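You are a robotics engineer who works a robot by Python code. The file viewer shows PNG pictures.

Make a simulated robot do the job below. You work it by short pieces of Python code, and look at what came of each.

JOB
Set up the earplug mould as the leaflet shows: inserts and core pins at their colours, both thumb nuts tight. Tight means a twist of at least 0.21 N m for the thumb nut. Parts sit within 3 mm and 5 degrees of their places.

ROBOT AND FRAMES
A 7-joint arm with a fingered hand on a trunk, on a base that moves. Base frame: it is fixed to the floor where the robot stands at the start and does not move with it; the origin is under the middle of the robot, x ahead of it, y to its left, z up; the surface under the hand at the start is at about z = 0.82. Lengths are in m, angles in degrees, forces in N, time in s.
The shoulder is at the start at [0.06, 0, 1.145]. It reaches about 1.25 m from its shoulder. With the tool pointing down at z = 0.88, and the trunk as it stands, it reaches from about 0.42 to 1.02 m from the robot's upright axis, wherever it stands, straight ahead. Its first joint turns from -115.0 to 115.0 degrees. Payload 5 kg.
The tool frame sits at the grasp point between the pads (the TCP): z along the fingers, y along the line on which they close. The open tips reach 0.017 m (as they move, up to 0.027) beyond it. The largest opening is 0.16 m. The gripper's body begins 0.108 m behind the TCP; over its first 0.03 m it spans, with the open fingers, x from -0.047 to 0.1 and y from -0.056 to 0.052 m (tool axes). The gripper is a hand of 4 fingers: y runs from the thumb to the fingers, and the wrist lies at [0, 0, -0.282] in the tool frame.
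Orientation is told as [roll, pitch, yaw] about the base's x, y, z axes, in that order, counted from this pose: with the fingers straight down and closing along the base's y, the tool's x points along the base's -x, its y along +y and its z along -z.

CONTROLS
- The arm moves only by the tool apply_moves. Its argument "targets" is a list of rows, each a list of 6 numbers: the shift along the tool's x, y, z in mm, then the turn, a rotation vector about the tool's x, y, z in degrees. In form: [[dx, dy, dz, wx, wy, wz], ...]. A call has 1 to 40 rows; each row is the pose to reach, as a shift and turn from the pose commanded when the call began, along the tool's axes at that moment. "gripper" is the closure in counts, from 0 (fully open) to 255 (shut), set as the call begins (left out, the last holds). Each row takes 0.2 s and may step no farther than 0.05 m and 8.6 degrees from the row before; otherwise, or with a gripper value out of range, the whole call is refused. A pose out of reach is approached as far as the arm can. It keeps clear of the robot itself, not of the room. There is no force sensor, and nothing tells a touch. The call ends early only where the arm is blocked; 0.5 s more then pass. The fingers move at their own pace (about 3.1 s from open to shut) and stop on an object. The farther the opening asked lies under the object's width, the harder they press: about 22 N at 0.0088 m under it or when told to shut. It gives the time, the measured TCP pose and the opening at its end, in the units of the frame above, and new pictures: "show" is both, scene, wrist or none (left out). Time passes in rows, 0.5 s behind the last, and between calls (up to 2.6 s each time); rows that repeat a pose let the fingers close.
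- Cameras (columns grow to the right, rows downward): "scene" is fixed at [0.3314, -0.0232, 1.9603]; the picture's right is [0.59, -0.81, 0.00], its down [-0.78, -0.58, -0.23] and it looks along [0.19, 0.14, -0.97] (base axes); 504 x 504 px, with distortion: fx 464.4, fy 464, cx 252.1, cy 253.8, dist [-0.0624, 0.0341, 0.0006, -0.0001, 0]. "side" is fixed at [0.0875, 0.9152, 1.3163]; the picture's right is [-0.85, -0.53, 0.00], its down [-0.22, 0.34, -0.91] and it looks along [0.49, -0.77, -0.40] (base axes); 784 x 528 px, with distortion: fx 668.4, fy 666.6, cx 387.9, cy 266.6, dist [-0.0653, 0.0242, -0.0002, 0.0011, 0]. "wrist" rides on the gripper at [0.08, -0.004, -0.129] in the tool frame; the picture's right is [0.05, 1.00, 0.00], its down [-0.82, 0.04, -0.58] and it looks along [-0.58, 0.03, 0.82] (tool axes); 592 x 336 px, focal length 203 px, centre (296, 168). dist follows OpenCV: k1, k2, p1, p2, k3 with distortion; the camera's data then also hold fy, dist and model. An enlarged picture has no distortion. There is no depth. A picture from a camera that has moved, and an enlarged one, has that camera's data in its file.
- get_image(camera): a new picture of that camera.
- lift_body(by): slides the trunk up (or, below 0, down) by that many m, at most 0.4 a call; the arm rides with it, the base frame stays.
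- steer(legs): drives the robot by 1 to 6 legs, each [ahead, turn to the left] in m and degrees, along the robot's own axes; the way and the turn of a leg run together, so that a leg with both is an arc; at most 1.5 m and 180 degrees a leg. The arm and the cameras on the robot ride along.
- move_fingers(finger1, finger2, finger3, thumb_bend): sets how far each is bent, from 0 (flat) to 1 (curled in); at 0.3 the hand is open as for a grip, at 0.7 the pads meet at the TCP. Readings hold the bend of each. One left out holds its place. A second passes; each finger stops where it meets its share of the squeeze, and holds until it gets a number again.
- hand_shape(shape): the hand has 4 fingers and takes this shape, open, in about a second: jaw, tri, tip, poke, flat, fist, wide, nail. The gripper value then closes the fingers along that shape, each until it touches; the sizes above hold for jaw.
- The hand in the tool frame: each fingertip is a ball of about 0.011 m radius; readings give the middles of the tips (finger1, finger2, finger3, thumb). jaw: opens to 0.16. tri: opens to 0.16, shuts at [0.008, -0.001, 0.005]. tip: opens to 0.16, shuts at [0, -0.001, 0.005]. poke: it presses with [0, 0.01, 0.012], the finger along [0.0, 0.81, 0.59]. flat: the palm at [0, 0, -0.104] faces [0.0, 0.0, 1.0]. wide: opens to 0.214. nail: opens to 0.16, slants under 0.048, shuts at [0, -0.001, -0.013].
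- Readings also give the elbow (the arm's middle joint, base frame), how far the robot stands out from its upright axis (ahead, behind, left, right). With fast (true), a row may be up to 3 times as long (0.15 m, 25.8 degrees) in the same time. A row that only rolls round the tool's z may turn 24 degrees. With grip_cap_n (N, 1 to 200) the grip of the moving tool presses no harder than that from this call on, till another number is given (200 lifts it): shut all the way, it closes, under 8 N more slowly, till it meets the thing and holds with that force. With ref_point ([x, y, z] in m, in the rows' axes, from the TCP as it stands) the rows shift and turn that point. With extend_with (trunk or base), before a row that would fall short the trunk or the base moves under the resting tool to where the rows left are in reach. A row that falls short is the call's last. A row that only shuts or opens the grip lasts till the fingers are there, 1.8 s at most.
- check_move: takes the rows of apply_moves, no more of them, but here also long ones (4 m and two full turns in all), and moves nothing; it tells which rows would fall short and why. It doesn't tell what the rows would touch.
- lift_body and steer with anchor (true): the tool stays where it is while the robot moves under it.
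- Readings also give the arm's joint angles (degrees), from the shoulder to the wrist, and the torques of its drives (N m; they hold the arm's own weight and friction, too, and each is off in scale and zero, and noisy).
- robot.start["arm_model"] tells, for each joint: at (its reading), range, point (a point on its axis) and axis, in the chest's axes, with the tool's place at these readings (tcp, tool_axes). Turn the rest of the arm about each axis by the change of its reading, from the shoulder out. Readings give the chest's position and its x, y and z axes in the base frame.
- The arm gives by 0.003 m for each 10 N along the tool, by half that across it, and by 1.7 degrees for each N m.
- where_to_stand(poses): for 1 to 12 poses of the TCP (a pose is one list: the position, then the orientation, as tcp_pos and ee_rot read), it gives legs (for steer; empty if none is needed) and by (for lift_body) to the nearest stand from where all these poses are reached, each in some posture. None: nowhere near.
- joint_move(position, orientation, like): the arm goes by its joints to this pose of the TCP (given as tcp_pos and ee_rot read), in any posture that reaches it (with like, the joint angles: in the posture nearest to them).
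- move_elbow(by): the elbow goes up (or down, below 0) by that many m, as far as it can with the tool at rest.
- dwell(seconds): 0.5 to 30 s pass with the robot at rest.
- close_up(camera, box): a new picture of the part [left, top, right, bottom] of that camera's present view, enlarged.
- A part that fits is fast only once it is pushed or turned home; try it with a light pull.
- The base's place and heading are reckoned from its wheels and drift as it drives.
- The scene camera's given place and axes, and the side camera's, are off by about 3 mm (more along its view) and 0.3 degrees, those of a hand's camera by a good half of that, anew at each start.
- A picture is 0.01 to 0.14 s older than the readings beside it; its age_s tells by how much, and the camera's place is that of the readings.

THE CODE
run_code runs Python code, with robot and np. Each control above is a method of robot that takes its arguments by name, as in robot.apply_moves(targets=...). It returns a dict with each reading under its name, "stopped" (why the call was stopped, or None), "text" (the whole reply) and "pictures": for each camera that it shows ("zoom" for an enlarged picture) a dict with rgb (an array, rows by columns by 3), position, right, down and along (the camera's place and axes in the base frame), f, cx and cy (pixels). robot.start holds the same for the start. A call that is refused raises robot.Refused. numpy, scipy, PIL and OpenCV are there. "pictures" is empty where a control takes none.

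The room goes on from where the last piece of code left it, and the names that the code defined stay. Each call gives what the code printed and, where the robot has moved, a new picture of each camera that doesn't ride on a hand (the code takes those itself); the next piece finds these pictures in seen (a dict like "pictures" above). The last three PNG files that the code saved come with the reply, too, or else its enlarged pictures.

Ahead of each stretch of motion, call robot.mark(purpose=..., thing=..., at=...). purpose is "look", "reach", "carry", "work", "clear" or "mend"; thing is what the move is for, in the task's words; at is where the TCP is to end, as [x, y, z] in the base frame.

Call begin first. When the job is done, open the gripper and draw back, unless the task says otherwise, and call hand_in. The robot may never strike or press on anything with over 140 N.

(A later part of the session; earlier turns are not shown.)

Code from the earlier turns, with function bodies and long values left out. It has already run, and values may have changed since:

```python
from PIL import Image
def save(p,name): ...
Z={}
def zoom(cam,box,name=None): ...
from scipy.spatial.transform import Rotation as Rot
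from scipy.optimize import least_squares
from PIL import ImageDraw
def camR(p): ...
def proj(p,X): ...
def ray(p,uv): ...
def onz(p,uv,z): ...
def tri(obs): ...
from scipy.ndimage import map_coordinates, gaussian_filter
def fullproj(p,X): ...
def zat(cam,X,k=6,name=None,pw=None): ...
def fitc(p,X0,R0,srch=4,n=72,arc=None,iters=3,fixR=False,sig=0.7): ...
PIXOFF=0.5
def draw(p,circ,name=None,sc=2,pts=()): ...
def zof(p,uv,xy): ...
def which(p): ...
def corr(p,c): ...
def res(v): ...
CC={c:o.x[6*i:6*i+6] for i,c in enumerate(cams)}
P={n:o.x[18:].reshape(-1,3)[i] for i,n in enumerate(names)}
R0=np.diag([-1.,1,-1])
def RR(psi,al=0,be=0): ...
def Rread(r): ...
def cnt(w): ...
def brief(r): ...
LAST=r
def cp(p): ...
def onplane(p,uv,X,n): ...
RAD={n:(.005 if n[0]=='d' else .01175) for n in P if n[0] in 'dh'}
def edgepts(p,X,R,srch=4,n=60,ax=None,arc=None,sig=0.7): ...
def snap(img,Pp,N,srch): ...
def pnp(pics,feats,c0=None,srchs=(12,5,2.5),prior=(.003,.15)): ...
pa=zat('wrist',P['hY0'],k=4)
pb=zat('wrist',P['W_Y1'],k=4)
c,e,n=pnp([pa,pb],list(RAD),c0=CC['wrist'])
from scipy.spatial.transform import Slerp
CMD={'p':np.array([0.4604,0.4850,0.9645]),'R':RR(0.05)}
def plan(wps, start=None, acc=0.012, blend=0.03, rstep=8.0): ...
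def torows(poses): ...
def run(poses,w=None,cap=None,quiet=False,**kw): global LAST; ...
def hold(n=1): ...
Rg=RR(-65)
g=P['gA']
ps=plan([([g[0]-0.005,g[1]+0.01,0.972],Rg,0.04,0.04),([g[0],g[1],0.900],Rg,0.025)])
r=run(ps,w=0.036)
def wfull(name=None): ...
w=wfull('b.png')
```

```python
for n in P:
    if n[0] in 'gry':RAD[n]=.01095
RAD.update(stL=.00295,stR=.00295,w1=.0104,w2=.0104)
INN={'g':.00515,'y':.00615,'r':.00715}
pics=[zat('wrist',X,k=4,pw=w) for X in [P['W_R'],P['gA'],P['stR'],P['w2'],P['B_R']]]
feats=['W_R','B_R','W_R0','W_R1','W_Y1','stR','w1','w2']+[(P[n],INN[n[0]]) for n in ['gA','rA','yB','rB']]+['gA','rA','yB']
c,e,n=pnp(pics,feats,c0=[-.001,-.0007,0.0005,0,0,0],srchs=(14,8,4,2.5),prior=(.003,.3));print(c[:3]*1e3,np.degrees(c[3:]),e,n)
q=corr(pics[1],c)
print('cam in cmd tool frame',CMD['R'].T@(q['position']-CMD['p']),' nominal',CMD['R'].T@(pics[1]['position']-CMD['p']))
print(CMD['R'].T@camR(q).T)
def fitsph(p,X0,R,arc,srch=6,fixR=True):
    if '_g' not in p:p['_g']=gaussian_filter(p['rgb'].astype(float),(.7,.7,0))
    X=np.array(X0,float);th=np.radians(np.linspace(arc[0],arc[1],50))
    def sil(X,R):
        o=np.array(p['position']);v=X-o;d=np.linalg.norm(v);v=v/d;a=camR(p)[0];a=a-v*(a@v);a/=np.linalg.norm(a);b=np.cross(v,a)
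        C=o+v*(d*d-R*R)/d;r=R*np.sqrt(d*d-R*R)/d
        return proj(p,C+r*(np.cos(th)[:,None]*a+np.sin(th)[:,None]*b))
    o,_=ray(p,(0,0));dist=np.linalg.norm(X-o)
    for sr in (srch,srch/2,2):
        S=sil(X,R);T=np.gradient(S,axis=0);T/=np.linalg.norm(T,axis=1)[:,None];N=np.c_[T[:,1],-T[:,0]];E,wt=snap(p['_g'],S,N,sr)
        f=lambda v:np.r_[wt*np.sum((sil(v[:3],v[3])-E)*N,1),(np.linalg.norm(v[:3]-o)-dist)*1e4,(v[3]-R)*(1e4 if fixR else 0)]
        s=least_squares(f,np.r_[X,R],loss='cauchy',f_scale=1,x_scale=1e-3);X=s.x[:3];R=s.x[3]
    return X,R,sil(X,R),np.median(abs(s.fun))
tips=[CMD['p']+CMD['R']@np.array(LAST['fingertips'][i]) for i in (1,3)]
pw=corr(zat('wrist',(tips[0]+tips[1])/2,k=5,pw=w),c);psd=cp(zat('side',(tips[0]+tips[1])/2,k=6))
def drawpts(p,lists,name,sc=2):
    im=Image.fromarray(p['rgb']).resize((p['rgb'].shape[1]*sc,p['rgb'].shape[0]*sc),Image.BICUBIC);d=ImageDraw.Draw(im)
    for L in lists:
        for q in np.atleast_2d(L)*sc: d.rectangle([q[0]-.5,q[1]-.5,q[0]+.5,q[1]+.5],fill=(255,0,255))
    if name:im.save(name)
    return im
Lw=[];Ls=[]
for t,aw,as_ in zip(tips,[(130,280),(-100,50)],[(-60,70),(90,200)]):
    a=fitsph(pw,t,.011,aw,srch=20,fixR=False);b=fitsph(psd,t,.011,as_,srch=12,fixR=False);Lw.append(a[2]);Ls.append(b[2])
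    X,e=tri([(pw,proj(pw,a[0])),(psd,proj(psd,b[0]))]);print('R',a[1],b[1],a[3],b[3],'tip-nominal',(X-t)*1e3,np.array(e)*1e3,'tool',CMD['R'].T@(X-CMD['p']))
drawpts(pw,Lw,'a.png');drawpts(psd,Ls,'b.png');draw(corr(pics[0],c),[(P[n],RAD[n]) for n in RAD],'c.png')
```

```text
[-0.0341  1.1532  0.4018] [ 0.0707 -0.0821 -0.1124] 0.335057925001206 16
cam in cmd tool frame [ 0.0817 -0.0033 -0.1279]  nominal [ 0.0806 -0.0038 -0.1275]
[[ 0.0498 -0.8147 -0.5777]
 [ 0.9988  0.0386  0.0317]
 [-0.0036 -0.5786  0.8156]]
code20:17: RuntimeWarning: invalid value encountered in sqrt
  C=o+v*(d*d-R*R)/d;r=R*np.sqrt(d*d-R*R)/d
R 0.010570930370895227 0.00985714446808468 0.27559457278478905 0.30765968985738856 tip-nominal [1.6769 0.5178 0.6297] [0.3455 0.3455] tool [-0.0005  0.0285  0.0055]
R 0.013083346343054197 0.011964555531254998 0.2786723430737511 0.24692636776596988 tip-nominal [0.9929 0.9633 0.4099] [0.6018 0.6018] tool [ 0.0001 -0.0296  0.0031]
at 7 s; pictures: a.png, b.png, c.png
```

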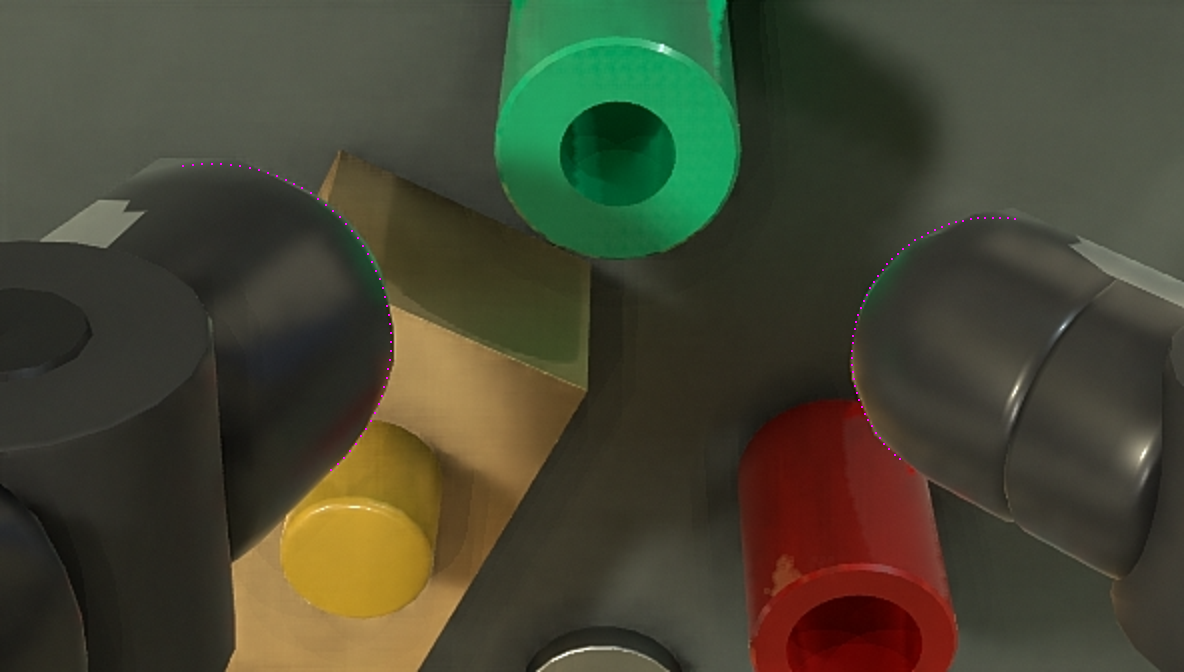

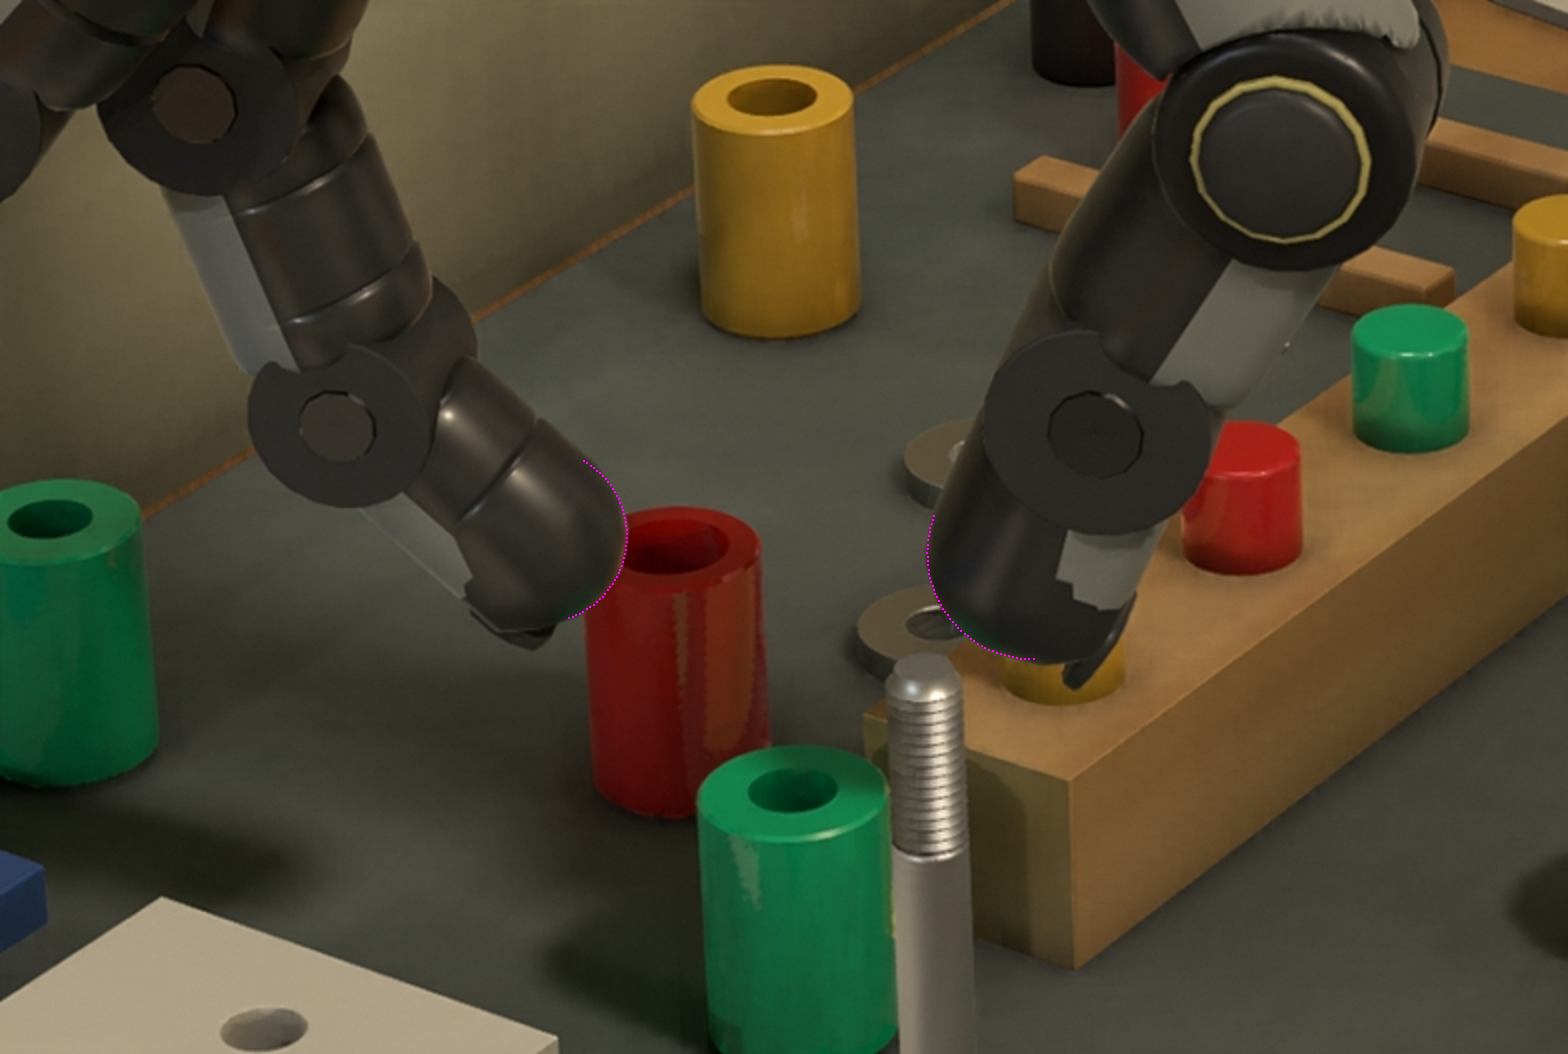

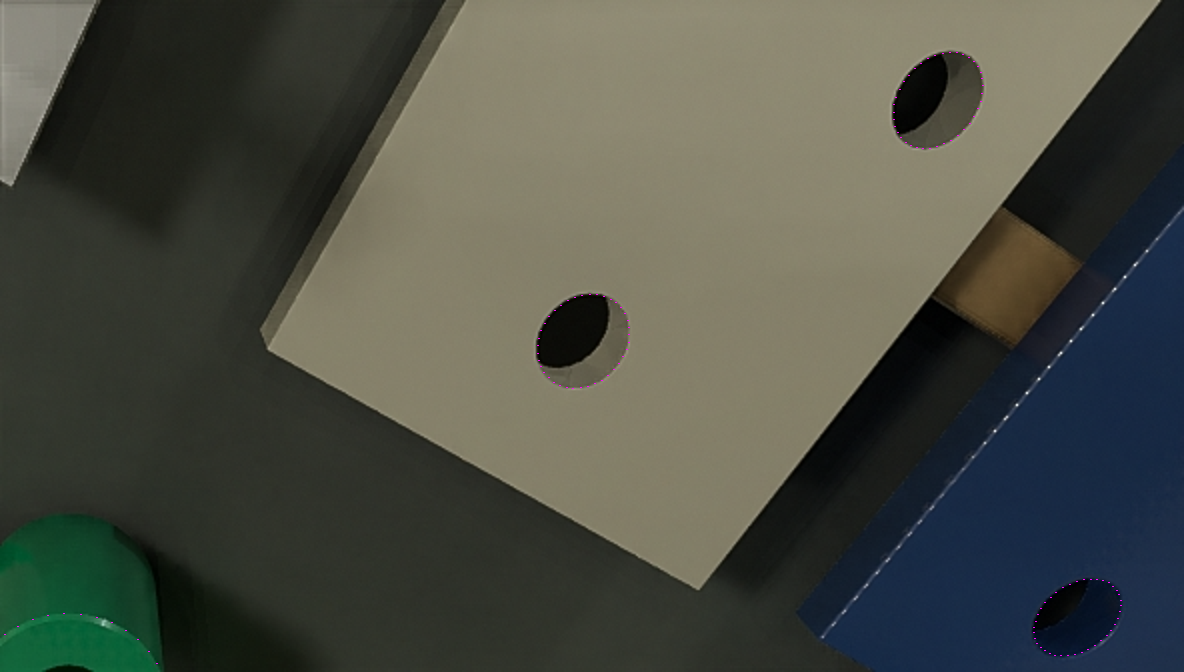

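```python
OFF=np.array([.0013,.0007,.0005])
HEp=CMD['R'].T@(q['position']-CMD['p']-OFF);HER=CMD['R'].T@camR(q).T
print(HEp)
T=CMD['p']+OFF;Rc=CMD['R']
for nm,uv,x in [('fDIP',(337,425),.014),('fPIP',(195,103),.015),('tDIP',(1095,435),.015),('tPIP',(1280,160),.018),('fnail',(535,648),0),('tnail',(1075,688),0)]:
    X=onplane(psd,np.array(uv)/2,T+Rc@[x,0,0],Rc[:,0]);print(nm,Rc.T@(X-T))
for nm,uv,x in [('sPIP',(188,251),.045),('sDIP',(136,311),.044),('camBL',(315,158),.095),('camBR',(362,162),.095),('camT',(320,95),.095),('palmL',(240,110),0.0),('palmR',(518,70),0),('fMCP',(285,150),.03),('tMCP',(478,140),0)]:
    X=onplane(cp(Z['t2']),uv,T+Rc@[x,0,0],Rc[:,0]);print(nm,Rc.T@(X-T))
```

```text
[ 0.0816 -0.0048 -0.1274]
fDIP [ 0.014   0.0449 -0.0146]
fPIP [ 0.015   0.0579 -0.0537]
tDIP [ 0.015  -0.0409 -0.0192]
tPIP [ 0.018  -0.0625 -0.0551]
fnail [-0.      0.0279  0.0201]
tnail [ 0.     -0.0347  0.021 ]
sPIP [ 0.045   0.0776 -0.0645]
sDIP [ 0.044   0.1038 -0.034 ]
camBL [ 0.095   0.0053 -0.1309]
camBR [ 0.095  -0.0131 -0.1302]
camT [ 0.095   0.0017 -0.1567]
palmL [ 0.      0.0648 -0.1118]
palmR [-0.     -0.0576 -0.1354]
fMCP [ 0.03    0.0368 -0.1065]
tMCP [-0.     -0.0396 -0.1028]
at 7 s; pictures: none, as the robot has not moved
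```

```python
def chain(pts,n=5):
    out=[]
    for a,b in zip(pts[:-1],pts[1:]):
        a=np.array(a);b=np.array(b)
        out+=[a+(b-a)*t for t in np.linspace(0,1,n,endpoint=False)]
    return out+[np.array(pts[-1])]
def handS(w):
    h=w/2;d=h-.018
    S=chain([(0,h+.009,.006,.010),(0,h+.027,-.014,.0135),(0,.058+d*.35,-.054,.016),(0,.037,-.105,.016)])+[np.array((0,h+.011,.017,.003))]
    S+=chain([(0,-h-.013,.0035,.012),(0,-h-.023,-.019,.015),(0,-.0625+-d*.2,-.055,.018),(0,-.04,-.103,.018)])+[np.array((0,-h-.017,.018,.003))]
    for x in(-.03,.03):S+=chain([(x,.122,-.013,.012),(x,.107,-.038,.014),(x,.08,-.067,.016),(x,.037,-.105,.016)])
    return np.array(S+BODY)
BODY=[np.array((x,y,z,.025)) for x in(-.025,0,.025) for y in(-.033,0,.038) for z in(-.128,-.15)]+[np.array(v) for v in[(.088,-.004,-.142,.022),(0,0,-.19,.04),(0,0,-.22,.04),(0,0,-.282,.075)]]
ZB=0.8315
OBS={}
def cyl(n,X,R,z0=ZB):OBS[n]=('c',np.array(X,float),R,z0)
def box(n,lo,hi):OBS[n]=('b',np.array(lo,float),np.array(hi,float))
for n in P:
    if n[0] in 'gry':cyl(n,P[n],.011)
    if n[0]=='k':cyl(n,P[n],.009)
    if n[0]=='p':cyl(n,P[n],.0075)
    if n[0]=='n':cyl(n,P[n],.015)
    if n[0]=='w':cyl(n,P[n],.0105)
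    if n[:2]=='st':cyl(n,P[n],.004)
box('base',[.4745,.335,ZB],[.559,.515,.8535]);box('white',[.591,.3338,.8437],[.6495,.5138,.8517]);box('blue',[.6653,.3358,.8437],[.7153,.5158,.8517])
box('rack',[.570,.036,ZB],[.6025,.2645,.8565]);box('board',[.3,-.5,.5],[.76,.8,ZB]);box('wall',[.755,-1,0],[1,2,3])
box('dow1',[.585,.375,ZB],[.725,.385,.8437]);box('dow2',[.585,.468,ZB],[.725,.478,.8437])
for uv in [(283,124),(217,214),(337,163),(272,251)]:print(onz(cp(Z['c3']),uv,.8375))
box('dow3',[.62,.092,ZB],[.69,.102,.838]);box('dow4',[.62,.052,ZB],[.69,.062,.838])
LA=np.array([.550,.007,.8245]);LB=np.array([.698,-.016,1.087]);LC=np.array([.481,-.407,.8245])
def sdf(o,X):
    if o[0]=='c':
        d=np.c_[np.linalg.norm(X[:,:2]-o[1][:2],axis=1)-o[2],np.maximum(X[:,2]-o[1][2],o[3]-X[:,2])]
    elif o[0]=='b':d=np.maximum(o[1]-X,X-o[2])
    else:
        a=LB-LA;b=LC-LA;la,lb=np.linalg.norm(a),np.linalg.norm(b);a=a/la;b=b/lb;n=np.cross(a,b);Y=X-LA
        d=np.c_[np.maximum(-Y@a,Y@a-la),np.maximum(-Y@b,Y@b-lb),abs(Y@n)-.003]
    return np.linalg.norm(np.maximum(d,0),axis=1)+np.minimum(d.max(1),0)
OBS['leaflet']=('l',)
def clear(p,R,w,skip=(),S=None,extra=None,all=False):
    S=handS(w) if S is None else S
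    if extra is not None:S=np.r_[S,extra]
    X=np.array(p)+S[:,:3]@R.T
    out=sorted([(round(float((sdf(o,X)-S[:,3]).min())*1e3,1),n) for n,o in OBS.items() if n not in skip])
    return out[:3] if all else out[0]
PC=np.array([0,-.001,.0048]);BE=-3.2
def tcp_for(X,R,pc=None): return np.array(X)-R@(PC if pc is None else pc)
for n,al in [('gA',0),('rA',0),('yA',0),('gB',12),('yB',12),('rB',12),('kA',0),('kB',18)]:
    print(n,[(psi,clear(tcp_for(P[n]-[0,0,.006],RR(psi,al,BE)),RR(psi,al,BE),.034,skip=(n,'board')+(('gA','rA','yA','gB','yB','rB') if n[0]=='k' else ()))) for psi in range(-90,91,15)])
```

```text
[0.6968 0.1039 0.8375]
[0.627  0.1034 0.8375]
[0.6958 0.0634 0.8375]
[0.6277 0.0637 0.8375]
gA [(-90, (11.8, 'gB')), (-75, (6.6, 'gB')), (-60, (2.7, 'rack')), (-45, (-4.4, 'rack')), (-30, (-8.9, 'rack')), (-15, (-11.3, 'rack')), (0, (-11.3, 'rack')), (15, (-11.3, 'rack')), (30, (-13.5, 'stR')), (45, (-1.2, 'rack')), (60, (-7.2, 'stR')), (75, (-8.4, 'stR')), (90, (11.9, 'stR'))]
rA [(-90, (-17.1, 'wall')), (-75, (-20.7, 'wall')), (-60, (-15.8, 'wall')), (-45, (-2.7, 'wall')), (-30, (6.4, 'w1')), (-15, (3.9, 'w1')), (0, (4.4, 'w1')), (15, (8.8, 'w1')), (30, (8.1, 'gA')), (45, (3.3, 'gA')), (60, (1.0, 'rack')), (75, (-2.2, 'rack')), (90, (-5.1, 'pY1'))]
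yA [(-90, (0.5, 'pR2')), (-75, (-0.5, 'pY2')), (-60, (-0.4, 'pR2')), (-45, (-1.3, 'pY2')), (-30, (11.3, 'pY2')), (-15, (27.9, 'kA')), (0, (31.5, 'n2')), (15, (38.9, 'n2')), (30, (53.9, 'kA')), (45, (46.8, 'leaflet')), (60, (42.4, 'leaflet')), (75, (39.8, 'pG2')), (90, (37.3, 'pG2'))]
gB [(-90, (-85.9, 'wall')), (-75, (-88.0, 'wall')), (-60, (-81.7, 'wall')), (-45, (-67.4, 'wall')), (-30, (-46.0, 'wall')), (-15, (-19.0, 'wall')), (0, (8.6, 'blue')), (15, (9.8, 'blue')), (30, (5.6, 'wall')), (45, (-7.5, 'wall')), (60, (-20.1, 'wall')), (75, (-29.4, 'wall')), (90, (-42.1, 'wall'))]
yB [(-90, (-86.2, 'wall')), (-75, (-88.4, 'wall')), (-60, (-82.0, 'wall')), (-45, (-67.7, 'wall')), (-30, (-46.3, 'wall')), (-15, (-19.4, 'wall')), (0, (11.0, 'rB')), (15, (-0.1, 'rA')), (30, (5.3, 'wall')), (45, (-7.8, 'wall')), (60, (-20.5, 'wall')), (75, (-29.7, 'wall')), (90, (-42.4, 'wall'))]
rB [(-90, (-63.3, 'wall')), (-75, (-65.5, 'wall')), (-60, (-59.1, 'wall')), (-45, (-44.8, 'wall')), (-30, (-23.4, 'wall')), (-15, (3.6, 'wall')), (0, (5.9, 'dow4')), (15, (6.4, 'dow4')), (30, (-7.8, 'pG1')), (45, (-6.4, 'kB')), (60, (-24.4, 'leaflet')), (75, (-14.8, 'leaflet')), (90, (-19.5, 'wall'))]
kA [(-90, (-4.7, 'rack')), (-75, (-4.5, 'pY2')), (-60, (-1.1, 'rack')), (-45, (-1.1, 'pY1')), (-30, (4.7, 'pY1')), (-15, (-4.6, 'pY1')), (0, (8.7, 'rack')), (15, (18.6, 'n2')), (30, (11.3, 'rack')), (45, (4.0, 'rack')), (60, (-1.1, 'pR2')), (75, (-4.2, 'rack')), (90, (-5.3, 'rack'))]
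kB [(-90, (-97.3, 'wall')), (-75, (-98.6, 'wall')), (-60, (-91.5, 'wall')), (-45, (-76.4, 'wall')), (-30, (-54.5, 'wall')), (-15, (-27.2, 'wall')), (0, (-2.1, 'leaflet')), (15, (-9.4, 'leaflet')), (30, (-17.4, 'leaflet')), (45, (-32.6, 'leaflet')), (60, (-42.7, 'leaflet')), (75, (-39.3, 'wall')), (90, (-53.5, 'wall'))]
at 7 s; pictures: none, as the robot has not moved
```

```python
Rg=RR(-72,0,BE);pg=tcp_for(P['gA']-[0,0,.0055],Rg)-OFF
print(clear(pg+OFF,Rg,.036,skip=('gA','board'),all=True))
r=run(plan([(pg+[0,0,.015],Rg,.015,.008),(pg,Rg,.008)],acc=.006))
r=run(hold(1),w=0,cap=10);brief(r)
def wcam():
    R=(CMD['R']@HER).T
    return dict(position=CMD['p']+OFF+CMD['R']@HEp,right=R[0],down=R[1],along=R[2],f=202.9,cx=296.,cy=168.)
def wz(X,k=5,name=None):
    v=wcam();p=zat('wrist',X,k=k,pw=v)
    for a in('position','right','down','along'):p[a]=v[a]
    p['_g']=gaussian_filter(p['rgb'].astype(float),(.7,.7,0))
    if name:Image.fromarray(p['rgb']).resize((1184,672),Image.BICUBIC).save(name)
    return p
pw=wz(P['gA']-[0,0,.012]);draw(pw,[(P['gA'],.011),(P['gA'],.00515),(P['gA']-[0,0,.032],.011)],'a.png')
psd=cp(zat('side',P['gA']));draw(psd,[(P['gA'],.011),(P['gA']-[0,0,.032],.011)],'b.png',sc=1)
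```

```text
[(7.7, 'gB'), (8.9, 'rack'), (18.9, 'blue')]
[7 rows] t=8.4 cmd=[0.589  0.2921 0.8623] err=[-0.3  0.1 -0.2] [ 0.25  0.19 -0.1 ] w=0.0352 j7=14.4 stop=None
[1 rows] t=10.3 cmd=[0.589  0.2921 0.8623] err=[-0.1  0.1 -0. ] [ 0.25  0.19 -0.1 ] w=0.0003 j7=14.3 stop=None
t 10.3 tcp [0.5889, 0.2922, 0.8623] rot [3.1, 0.3, -72.1] w 0.0003 stop None
  j [-24.9, 22.9, 5.2, 112.3, -3.7, 41.8, 14.3] el [0.2701, 0.103, 1.4395] tq [1.37, -26.04, -1.01, -10.79, 0.0, -0.09, 0.5]
  tips [[0.0301, 0.1201, -0.011], [0.0002, 0.0075, 0.007], [-0.0298, 0.1196, -0.0113], [0.0004, -0.012, 0.0044]] bend [0.04, 0.71, 0.04, 0.7]
at 10 s; pictures: scene, side, a.png, b.png
```

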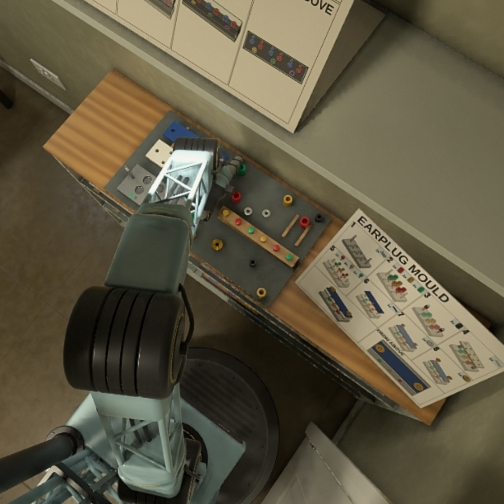

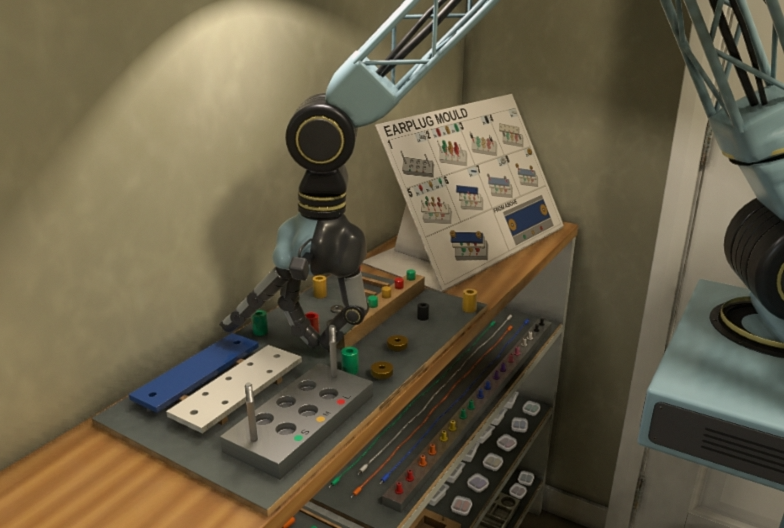

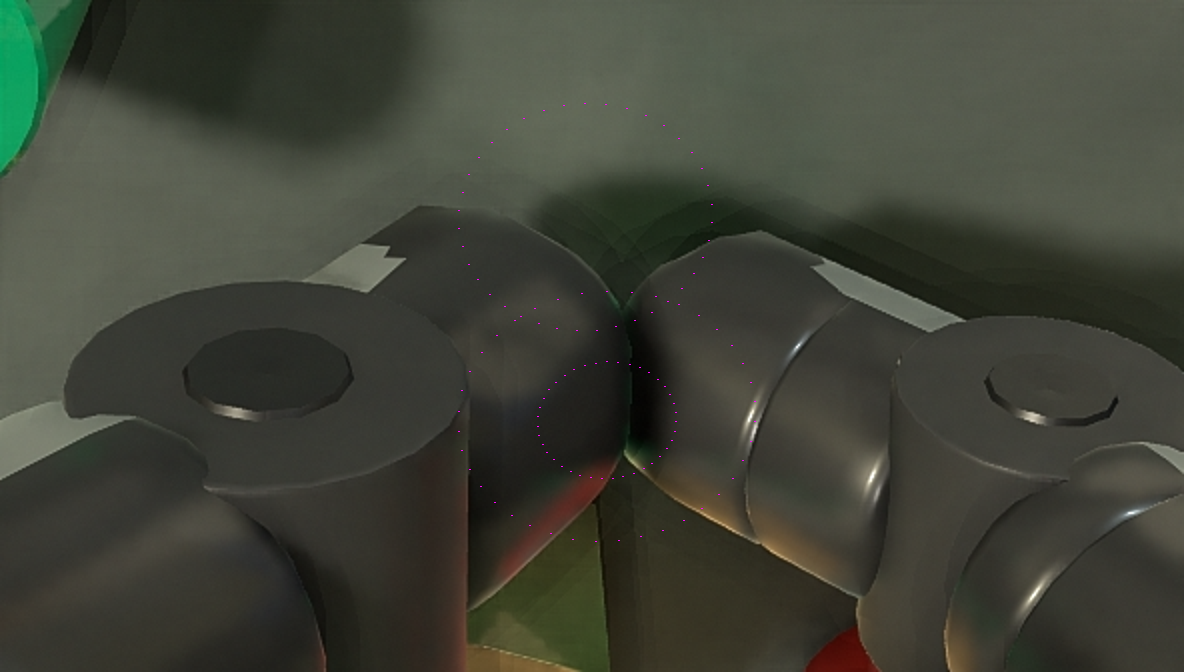

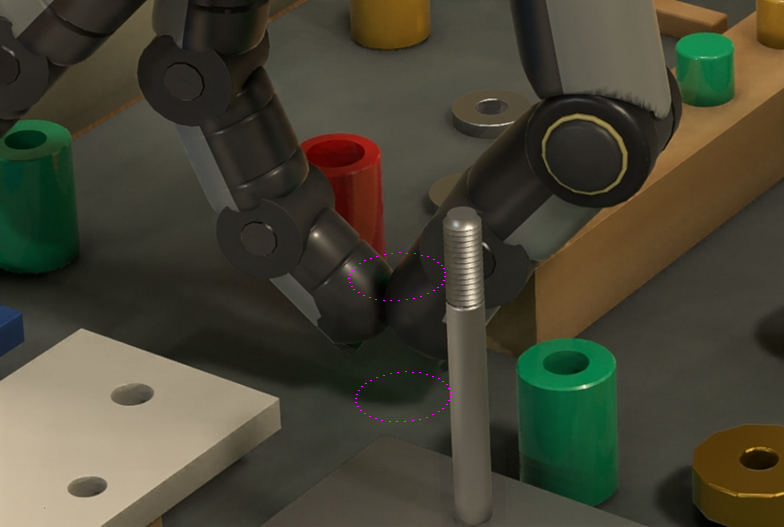

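```python
w=wfull('c.png')
def find(n,X0,R,cams=('scene','side'),srch=6,show=None):
    ob=[];ims=[]
    for cam in cams:
        p=cp(zat(cam,X0)) if cam!='wrist' else wz(X0)
        X,Rf,uv,e=fitc(p,X0,R,srch=srch);ob.append((p,uv));print(' ',n,cam,X*1e3,round(Rf*1e3,2),round(e,2));ims.append(draw(p,[(X,Rf)],sc=1))
    return ob,ims
X=onz(psd,(567,362),0.8635);print(X)
ob,ims=find('gA',X,.011,cams=('side','wrist'),srch=10);print(tri(ob));ims[1].save('a.png')
for n in ['W_R','W_L','stR','stL','dR','hR0']:find(n,P[n],RAD[n],cams=('side',),srch=4)
find('n1',P['n1'],.0147,cams=('side',),srch=4)
zat('scene',X,k=4,name='b.png');
```

```text
[0.5347 0.3028 0.8635]
  gA side [534.342  303.7443 863.5   ] 11.02 0.18
  gA wrist [534.907  303.5578 863.5   ] 10.89 0.14
(array([0.5348, 0.3033, 0.8631]), [np.float64(8.489368375334733e-05), np.float64(8.489368375326435e-05)])
  W_R side [620.5242 349.9163 851.7445] 4.75 0.12
  W_L side [619.7562 497.825  851.7152] 4.78 0.1
  stR side [525.035  350.9965 926.1012] 3.05 0.12
  stL side [524.3153 498.9464 926.0587] 2.96 0.01
  dR side [486.1454 390.5597 853.574 ] 5.01 0.13
  hR0 side [508.5106 384.8788 853.4342] 11.69 0.15
  n1 side [492.4572 290.4549 845.6011] 14.63 0.33
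at 10 s; pictures: c.png, a.png, b.png
```

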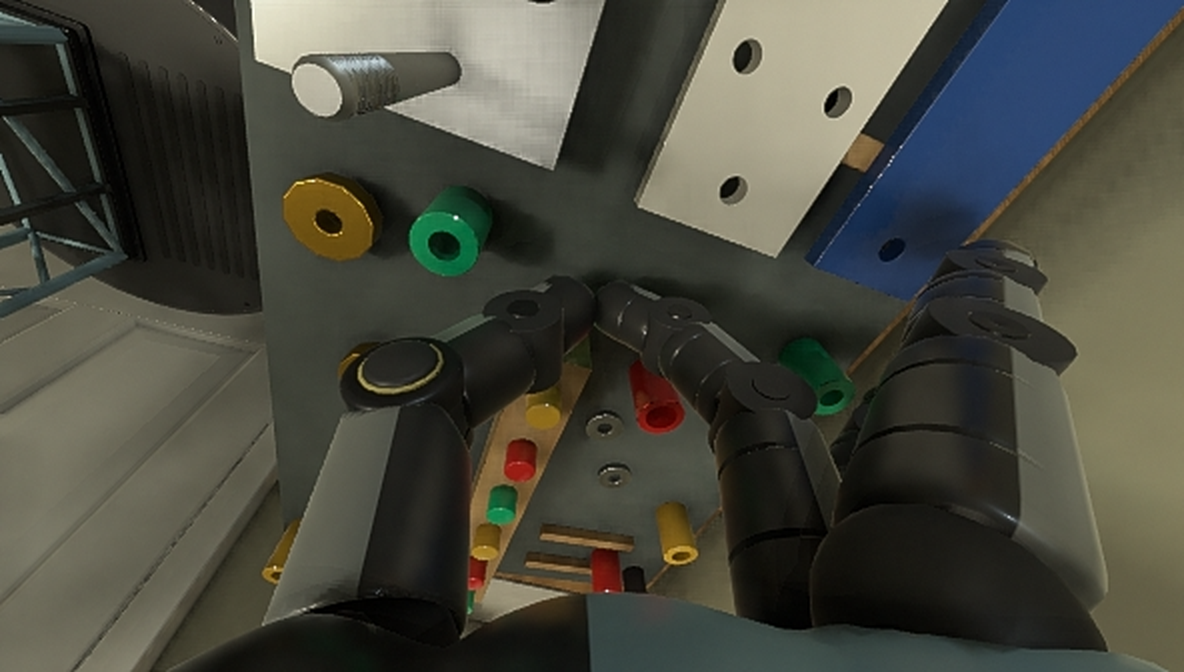

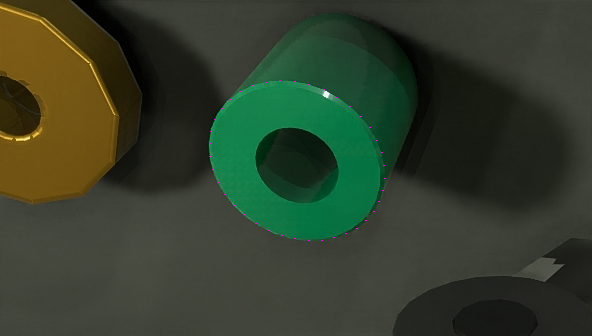

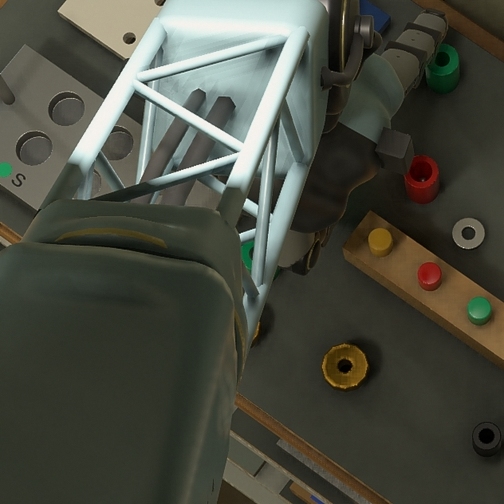

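```python
P['gA']=np.array([.5347,.3035,.8635]);cyl('gA',P['gA'],.011)
print([(psi,clear(tcp_for(P['gA']-[0,0,.007],RR(psi,0,BE)),RR(psi,0,BE),.032,skip=('gA','board'))) for psi in range(-130,1,10)])
```

```text
[(-130, (1.4, 'base')), (-120, (5.2, 'base')), (-110, (4.7, 'n1')), (-100, (1.5, 'n1')), (-90, (-0.8, 'n1')), (-80, (-4.1, 'n1')), (-70, (-4.9, 'n1')), (-60, (-2.7, 'n1')), (-50, (0.3, 'n1')), (-40, (1.0, 'base')), (-30, (-1.1, 'base')), (-20, (-2.3, 'base')), (-10, (-3.3, 'base')), (0, (-9.5, 'stR'))]
at 10 s; pictures: none, as the robot has not moved
```

```python
def chk(poses,w,skip=(),extra=None,S=None):
    c=[clear(p+OFF,R,w,skip=skip,extra=extra,S=S)+(i,) for i,(p,R) in enumerate(poses)];m=min(c);print('min clearance',m,'of',len(poses));return m[0]
Rg=RR(-115,0,BE);pg=tcp_for(P['gA']-[0,0,.007],Rg)-OFF
ps=plan([(CMD['p']+[0,0,.04],RR(-76,0,BE),.015,.015),(pg+[0,0,.042],Rg,.025,.015),(pg,Rg,.008)],acc=.006)
m=chk(ps,.032,skip=('board',))
if m>1:
    robot.mark(purpose='mend',thing='green insert',at=list(pg))
    r=run(ps,w=.032);brief(r)
    pw=wz(P['gA']-[0,0,.012]);draw(pw,[(P['gA'],.011),(P['gA'],.00515),(P['gA']-[0,0,.032],.011)],'a.png')
    psd=cp(zat('side',P['gA']));draw(psd,[(P['gA'],.011),(P['gA']-[0,0,.032],.011)],'b.png',sc=1)
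```

```text
min clearance (5.0, 'gA', 15) of 17
[17 rows] t=14.0 cmd=[0.5341 0.3025 0.8608] err=[0.3 1.3 0.6] [ 0.14 -0.17  0.2 ] w=0.0311 j7=65.4 stop=None
t 14.0 tcp [0.5344, 0.3038, 0.8614] rot [3.3, 0.2, -114.8] w 0.0311 stop None
  j [-27.5, 19.8, 7.6, 117.5, -8.1, 41.3, 65.4] el [0.2429, 0.1022, 1.4519] tq [1.67, -25.23, -0.35, -10.53, -0.17, -0.22, 0.53]
  tips [[0.0297, 0.1241, -0.0147], [0.001, 0.0268, 0.0062], [-0.03, 0.1236, -0.0151], [-0.0001, -0.0282, 0.0043]] bend [0.02, 0.62, 0.02, 0.63]
at 14 s; pictures: scene, side, a.png, b.png
```

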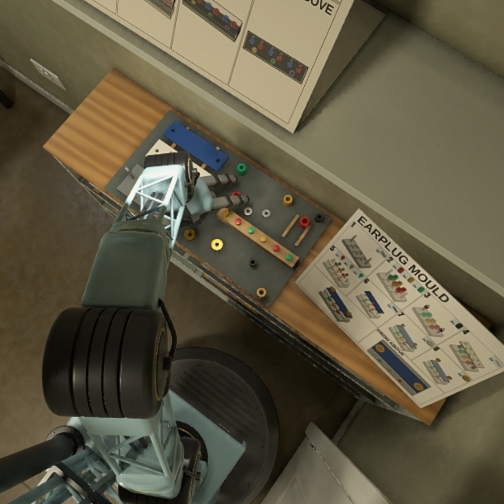

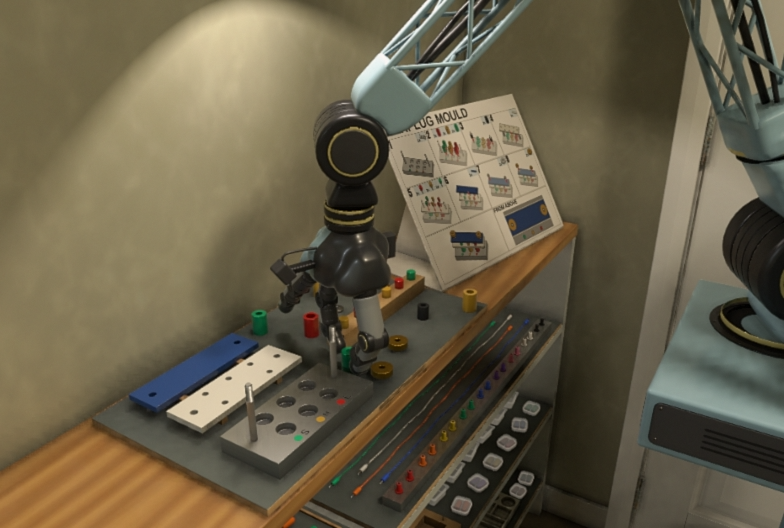

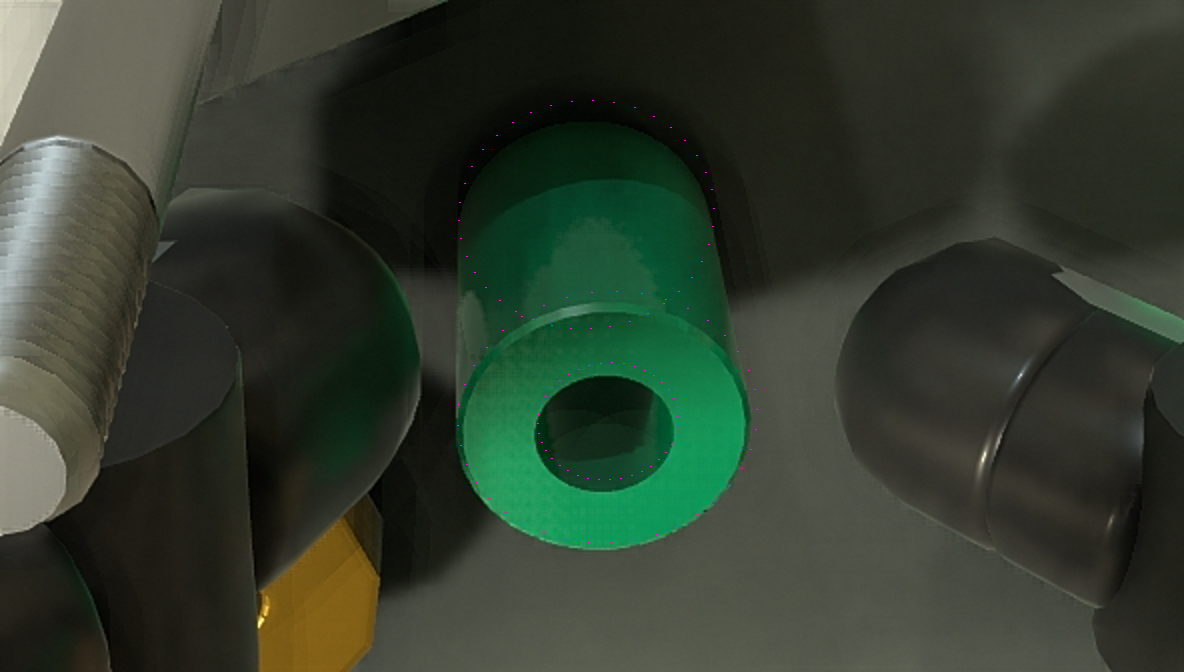

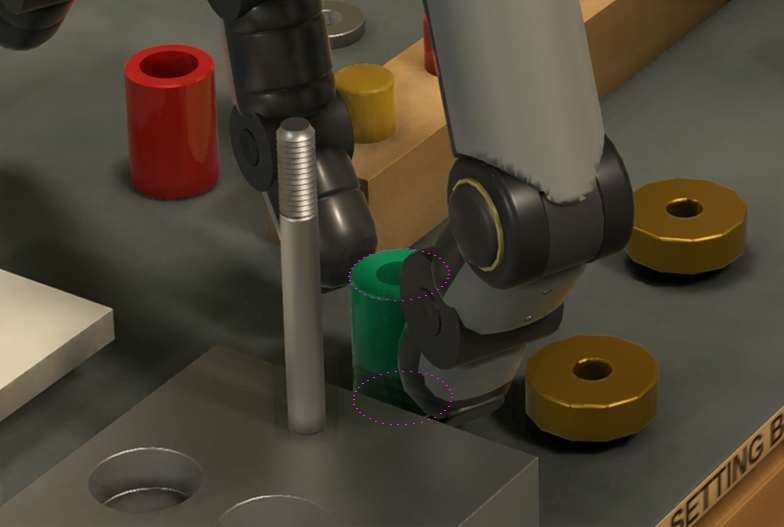

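```python
def axR(t): return Rot.from_rotvec([t[0],t[1],0]).as_matrix()
def cylpts(p,X,t,spec):
    # spec: list of ('ring',R,depth,(a0,a1)) with angles from the direction toward the camera, or ('sil',R,d0,d1)
    A=axR(t);a=A[:,2];v=np.array(p['position'])-X;u=v-a*(v@a);D=np.linalg.norm(u);u/=D;s=np.cross(a,u);out=[];tan=[]
    for e in spec:
        if e[0]=='ring':
            th=np.radians(np.linspace(e[3][0],e[3][1],max(8,int(abs(e[3][1]-e[3][0])/6))))[:,None]
            out.append(X-a*e[2]+e[1]*(np.cos(th)*u+np.sin(th)*s));tan.append(-np.sin(th)*u+np.cos(th)*s)
        else:
            th=np.arccos(e[1]/D)
            for sg_ in (e[4] if len(e)>4 else (1,-1)):
                d=np.linspace(e[2],e[3],16)[:,None];out.append(X-a*d+e[1]*(np.cos(th)*u+sg_*np.sin(th)*s));tan.append(a+0*d)
    return np.concatenate(out),np.concatenate(tan)
def cylfit(views,X0,t0=(0,0),sz=.001,st=3,srchs=(14,7,3.5,2),name=None,sxy=.005):
    v0=np.r_[X0,t0];v=v0.copy();sig=np.r_[sxy,sxy,sz,np.radians(st),np.radians(st)]
    for sr in srchs:
        D=[]
        for p,spec in views:
            if '_g' not in p:p['_g']=gaussian_filter(p['rgb'].astype(float),(.7,.7,0))
            Q,T=cylpts(p,v[:3],v[3:],spec);A=proj(p,Q);T=proj(p,Q+1e-5*T)-A;T/=np.linalg.norm(T,axis=1)[:,None];N=np.c_[T[:,1],-T[:,0]]
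            E,wt=snap(p['_g'],A,N,sr);D.append((p,spec,E,N,wt))
        def f(v): return np.concatenate([wt*np.sum((proj(p,cylpts(p,v[:3],v[3:],spec)[0])-E)*N,1) for p,spec,E,N,wt in D]+[(v-v0)/sig*1.0])
        s=least_squares(f,v,loss='cauchy',f_scale=max(.5,sr/6),x_scale=[1e-3]*3+[.02]*2);v=s.x
    ims=[drawpts(p,[proj(p,cylpts(p,v[:3],v[3:],spec)[0])],None,sc=2 if p['rgb'].shape[0]<400 else 1) for p,spec in views]
    if name:
        M=Image.new('RGB',(max(i.width for i in ims),sum(i.height for i in ims)));y=0
        for i in ims:M.paste(i,(0,y));y+=i.height
        M.save(name)
    return v[:3],v[3:],np.median(abs(s.fun))
def totool(X): return CMD['R'].T@(X-CMD['p']-OFF)
def ispec(c): return [('ring',INN[c],0,(0,354)),('ring',.011,.0005,(130,230)),('sil',.011,.012,.029),('ring',.011,.0316,(-60,60))]
for sz,st in [(.0003,.1),(.003,.1),(.003,3)]:
    X,t,e=cylfit([(pw,ispec('g'))],P['gA'],sz=sz,st=st,name='a.png');print((X-P['gA'])*1e3,np.degrees(t),e,'tool',totool(X)*1e3,'grip pt',totool(X-[0,0,.007])*1e3)
```

```text
[-0.8852 -1.6703 -1.1955] [-0.728   0.1167] 0.16337404881331488 tool [-1.8879 -0.7722 -1.0008] grip pt [-1.8879 -1.163   5.9882]
[-0.8866 -1.6808 -1.2127] [-0.7271  0.1156] 0.15528135624098 tool [-1.898  -0.77   -0.9834] grip pt [-1.898  -1.1607  6.0056]
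code27:11: RuntimeWarning: invalid value encountered in arccos
  th=np.arccos(e[1]/D)
[-0.8714 -1.6572 -1.1753] [-0.7437  0.1678] 0.1708448530249957 tool [-1.8703 -0.7641 -1.0206] grip pt [-1.8703 -1.1549  5.9685]
at 14 s; pictures: a.png
```

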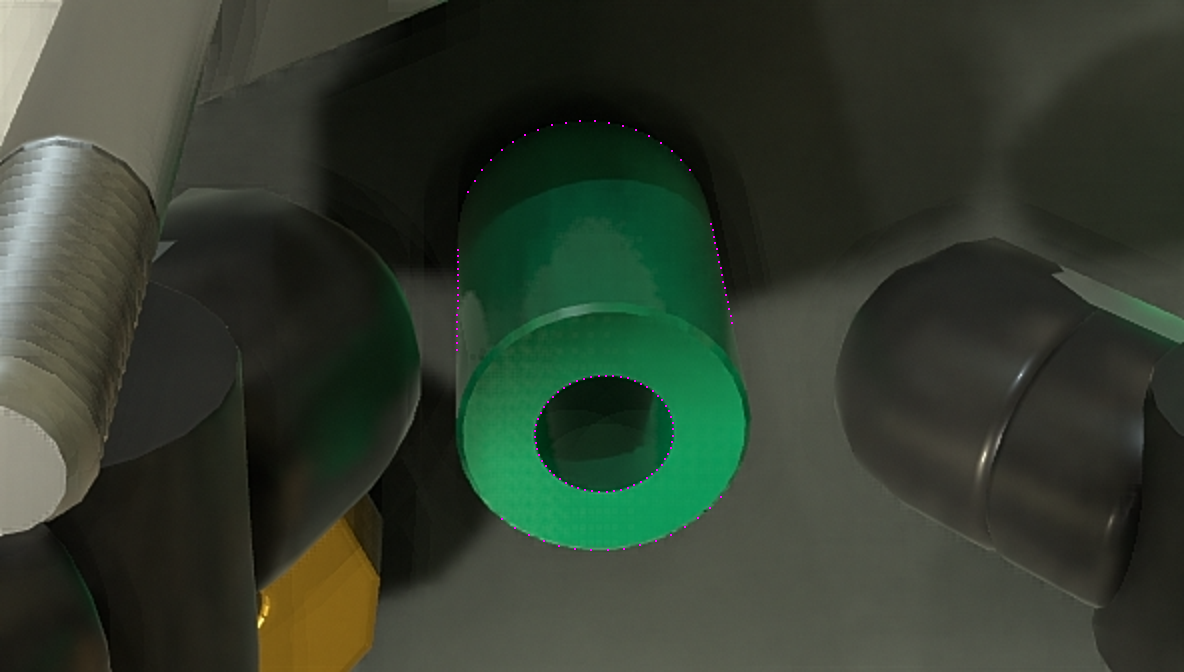

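```python
w=wfull('c.png')
def visible(names,k=4):
    v=wcam();out=[]
    for n in names:
        u=fullproj(v,P[n])
        if 8<u[0]<584 and 8<u[1]<328:out.append(n)
    return out
print([(n,fullproj(wcam(),P[n]).round()*2) for n in visible(list(P))])
pz=cp(zat('side',P['yA']-[0,0,.016]));u,v=proj(pz,P['yA']-[0,0,.016]).astype(int)
a=Image.fromarray(pz['rgb']).crop((u-70,v-90,u+70,v+90)).resize((700,900),Image.BICUBIC);a.save('a.png')
```

```text
[('dR', array([320., 130.])), ('hR0', array([398., 118.])), ('hR1', array([500.,  64.])), ('stR', array([464., 328.])), ('gA', array([592., 320.])), ('gB', array([1114.,  168.])), ('rA', array([884., 326.])), ('rB', array([956., 518.])), ('yA', array([646., 604.])), ('yB', array([1020.,  442.])), ('kA', array([686., 534.])), ('kB', array([996., 506.])), ('w1', array([830., 364.])), ('w2', array([876., 402.])), ('n1', array([512., 354.])), ('n2', array([610., 438.])), ('pY1', array([760., 396.])), ('pR1', array([774., 450.])), ('pG1', array([784., 492.])), ('pY2', array([790., 528.])), ('pR2', array([798., 558.])), ('pG2', array([804., 582.])), ('W_R', array([802.,  76.]))]
at 14 s; pictures: c.png, a.png
```

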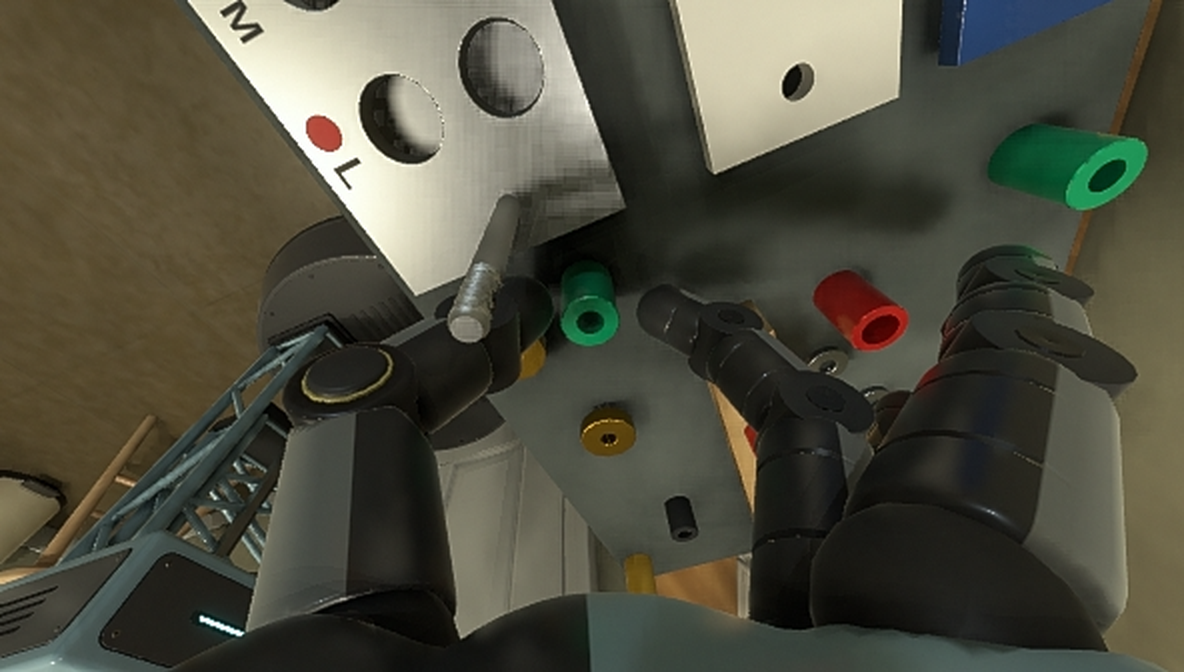

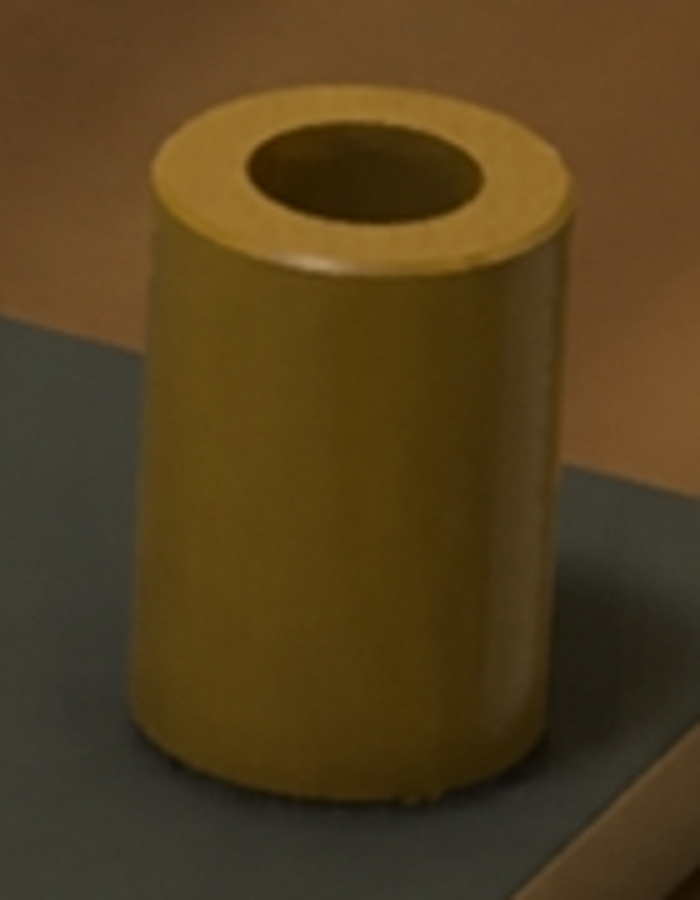

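```python
pics=[wz(X,k=4) for X in [P['hR0'],P['W_R'],P['gA'],P['gB'],P['rA'],P['kA']]]
feats=['dR','hR0','hR1','stR','W_R']+[(P[n],INN[n[0]]) for n in ['gA','rA','gB']]+[(P['kA'],.0047),(P['n2'],.0046)]
c,e,n=pnp(pics,feats,srchs=(14,8,4,2.5),prior=(.003,.3));print(c[:3]*1e3,np.degrees(c[3:]),e,n)
q=corr(pw,c)
print('cam in tool',totool(q['position'])*1e3,'rot err',np.degrees(c[3:]))
# fit insert dims with pose fixed upright
def fitdims(q,X0,c0):
    v=np.r_[X0[:2],INN[c0],.011,.0005,.011,.031]
    sp=lambda v:[('ring',v[2],0,(0,354)),('ring',v[3],v[4],(110,250)),('sil',v[3],.012,.029),('ring',v[3],v[6],(-60,60))]
    for sr in(8,4,2):
        X=np.r_[v[:2],X0[2]];Q,T=cylpts(q,X,(0,0),sp(v));A=proj(q,Q);T=proj(q,Q+1e-5*T)-A;T/=np.linalg.norm(T,axis=1)[:,None];N=np.c_[T[:,1],-T[:,0]];E,wt=snap(q['_g'],A,N,sr)
        s=least_squares(lambda v:wt*np.sum((proj(q,cylpts(q,np.r_[v[:2],X0[2]],(0,0),sp(v))[0])-E)*N,1),v,loss='cauchy',f_scale=.7,x_scale=1e-3);v=s.x
    return v*1e3,np.median(abs(s.fun))
print(fitdims(q,P['gA'],'g'))
print('grip pt in tool (camera-relative)',(HEp+HER@camR(q)@(P['gA']-[0,0,.007]-q['position']))*1e3)
for n in ['yA','rA','gB','yB']:
    pz=cp(zat('side',P[n]-[0,0,.016]));pz['_g']=gaussian_filter(pz['rgb'].astype(float),(.7,.7,0));print(n,fitdims(pz,P[n],n[0]))
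draw(corr(pics[0],c),[(P[n],RAD[n]) for n in RAD],'a.png');
```

```text
[0.1042 0.8609 1.1212] [ 0.3057 -0.0626  0.2874] 0.452549675077337 9
cam in tool [  82.4381   -5.0251 -128.5363] rot err [ 0.3057 -0.0626  0.2874]
(array([534.5661, 303.5608,   5.1486,  10.9764,   0.5485,  11.0043,  30.9138]), np.float64(0.09074971602065643))
grip pt in tool (camera-relative) [-1.584  -1.0154  5.4683]
yA (array([478.3543,  58.7417,   6.1116,  10.8668,   0.2267, 494.3738,  31.1071]), np.float64(0.027546253800351098))
rA (array([638.918 , 252.7521,   7.1241,  10.8412,   0.2855,  11.0836,  32.0772]), np.float64(0.04950163375422509))
gB (array([707.804 , 287.34  ,   5.1198,  10.7683,   0.1644,  11.0863,  32.2777]), np.float64(0.012276316325420396))
yB (array([704.2677, 146.6655,   8.1977,  11.5578,  -0.1155,  11.3171,  29.2016]), np.float64(0.09112342289084355))
at 14 s; pictures: a.png
```

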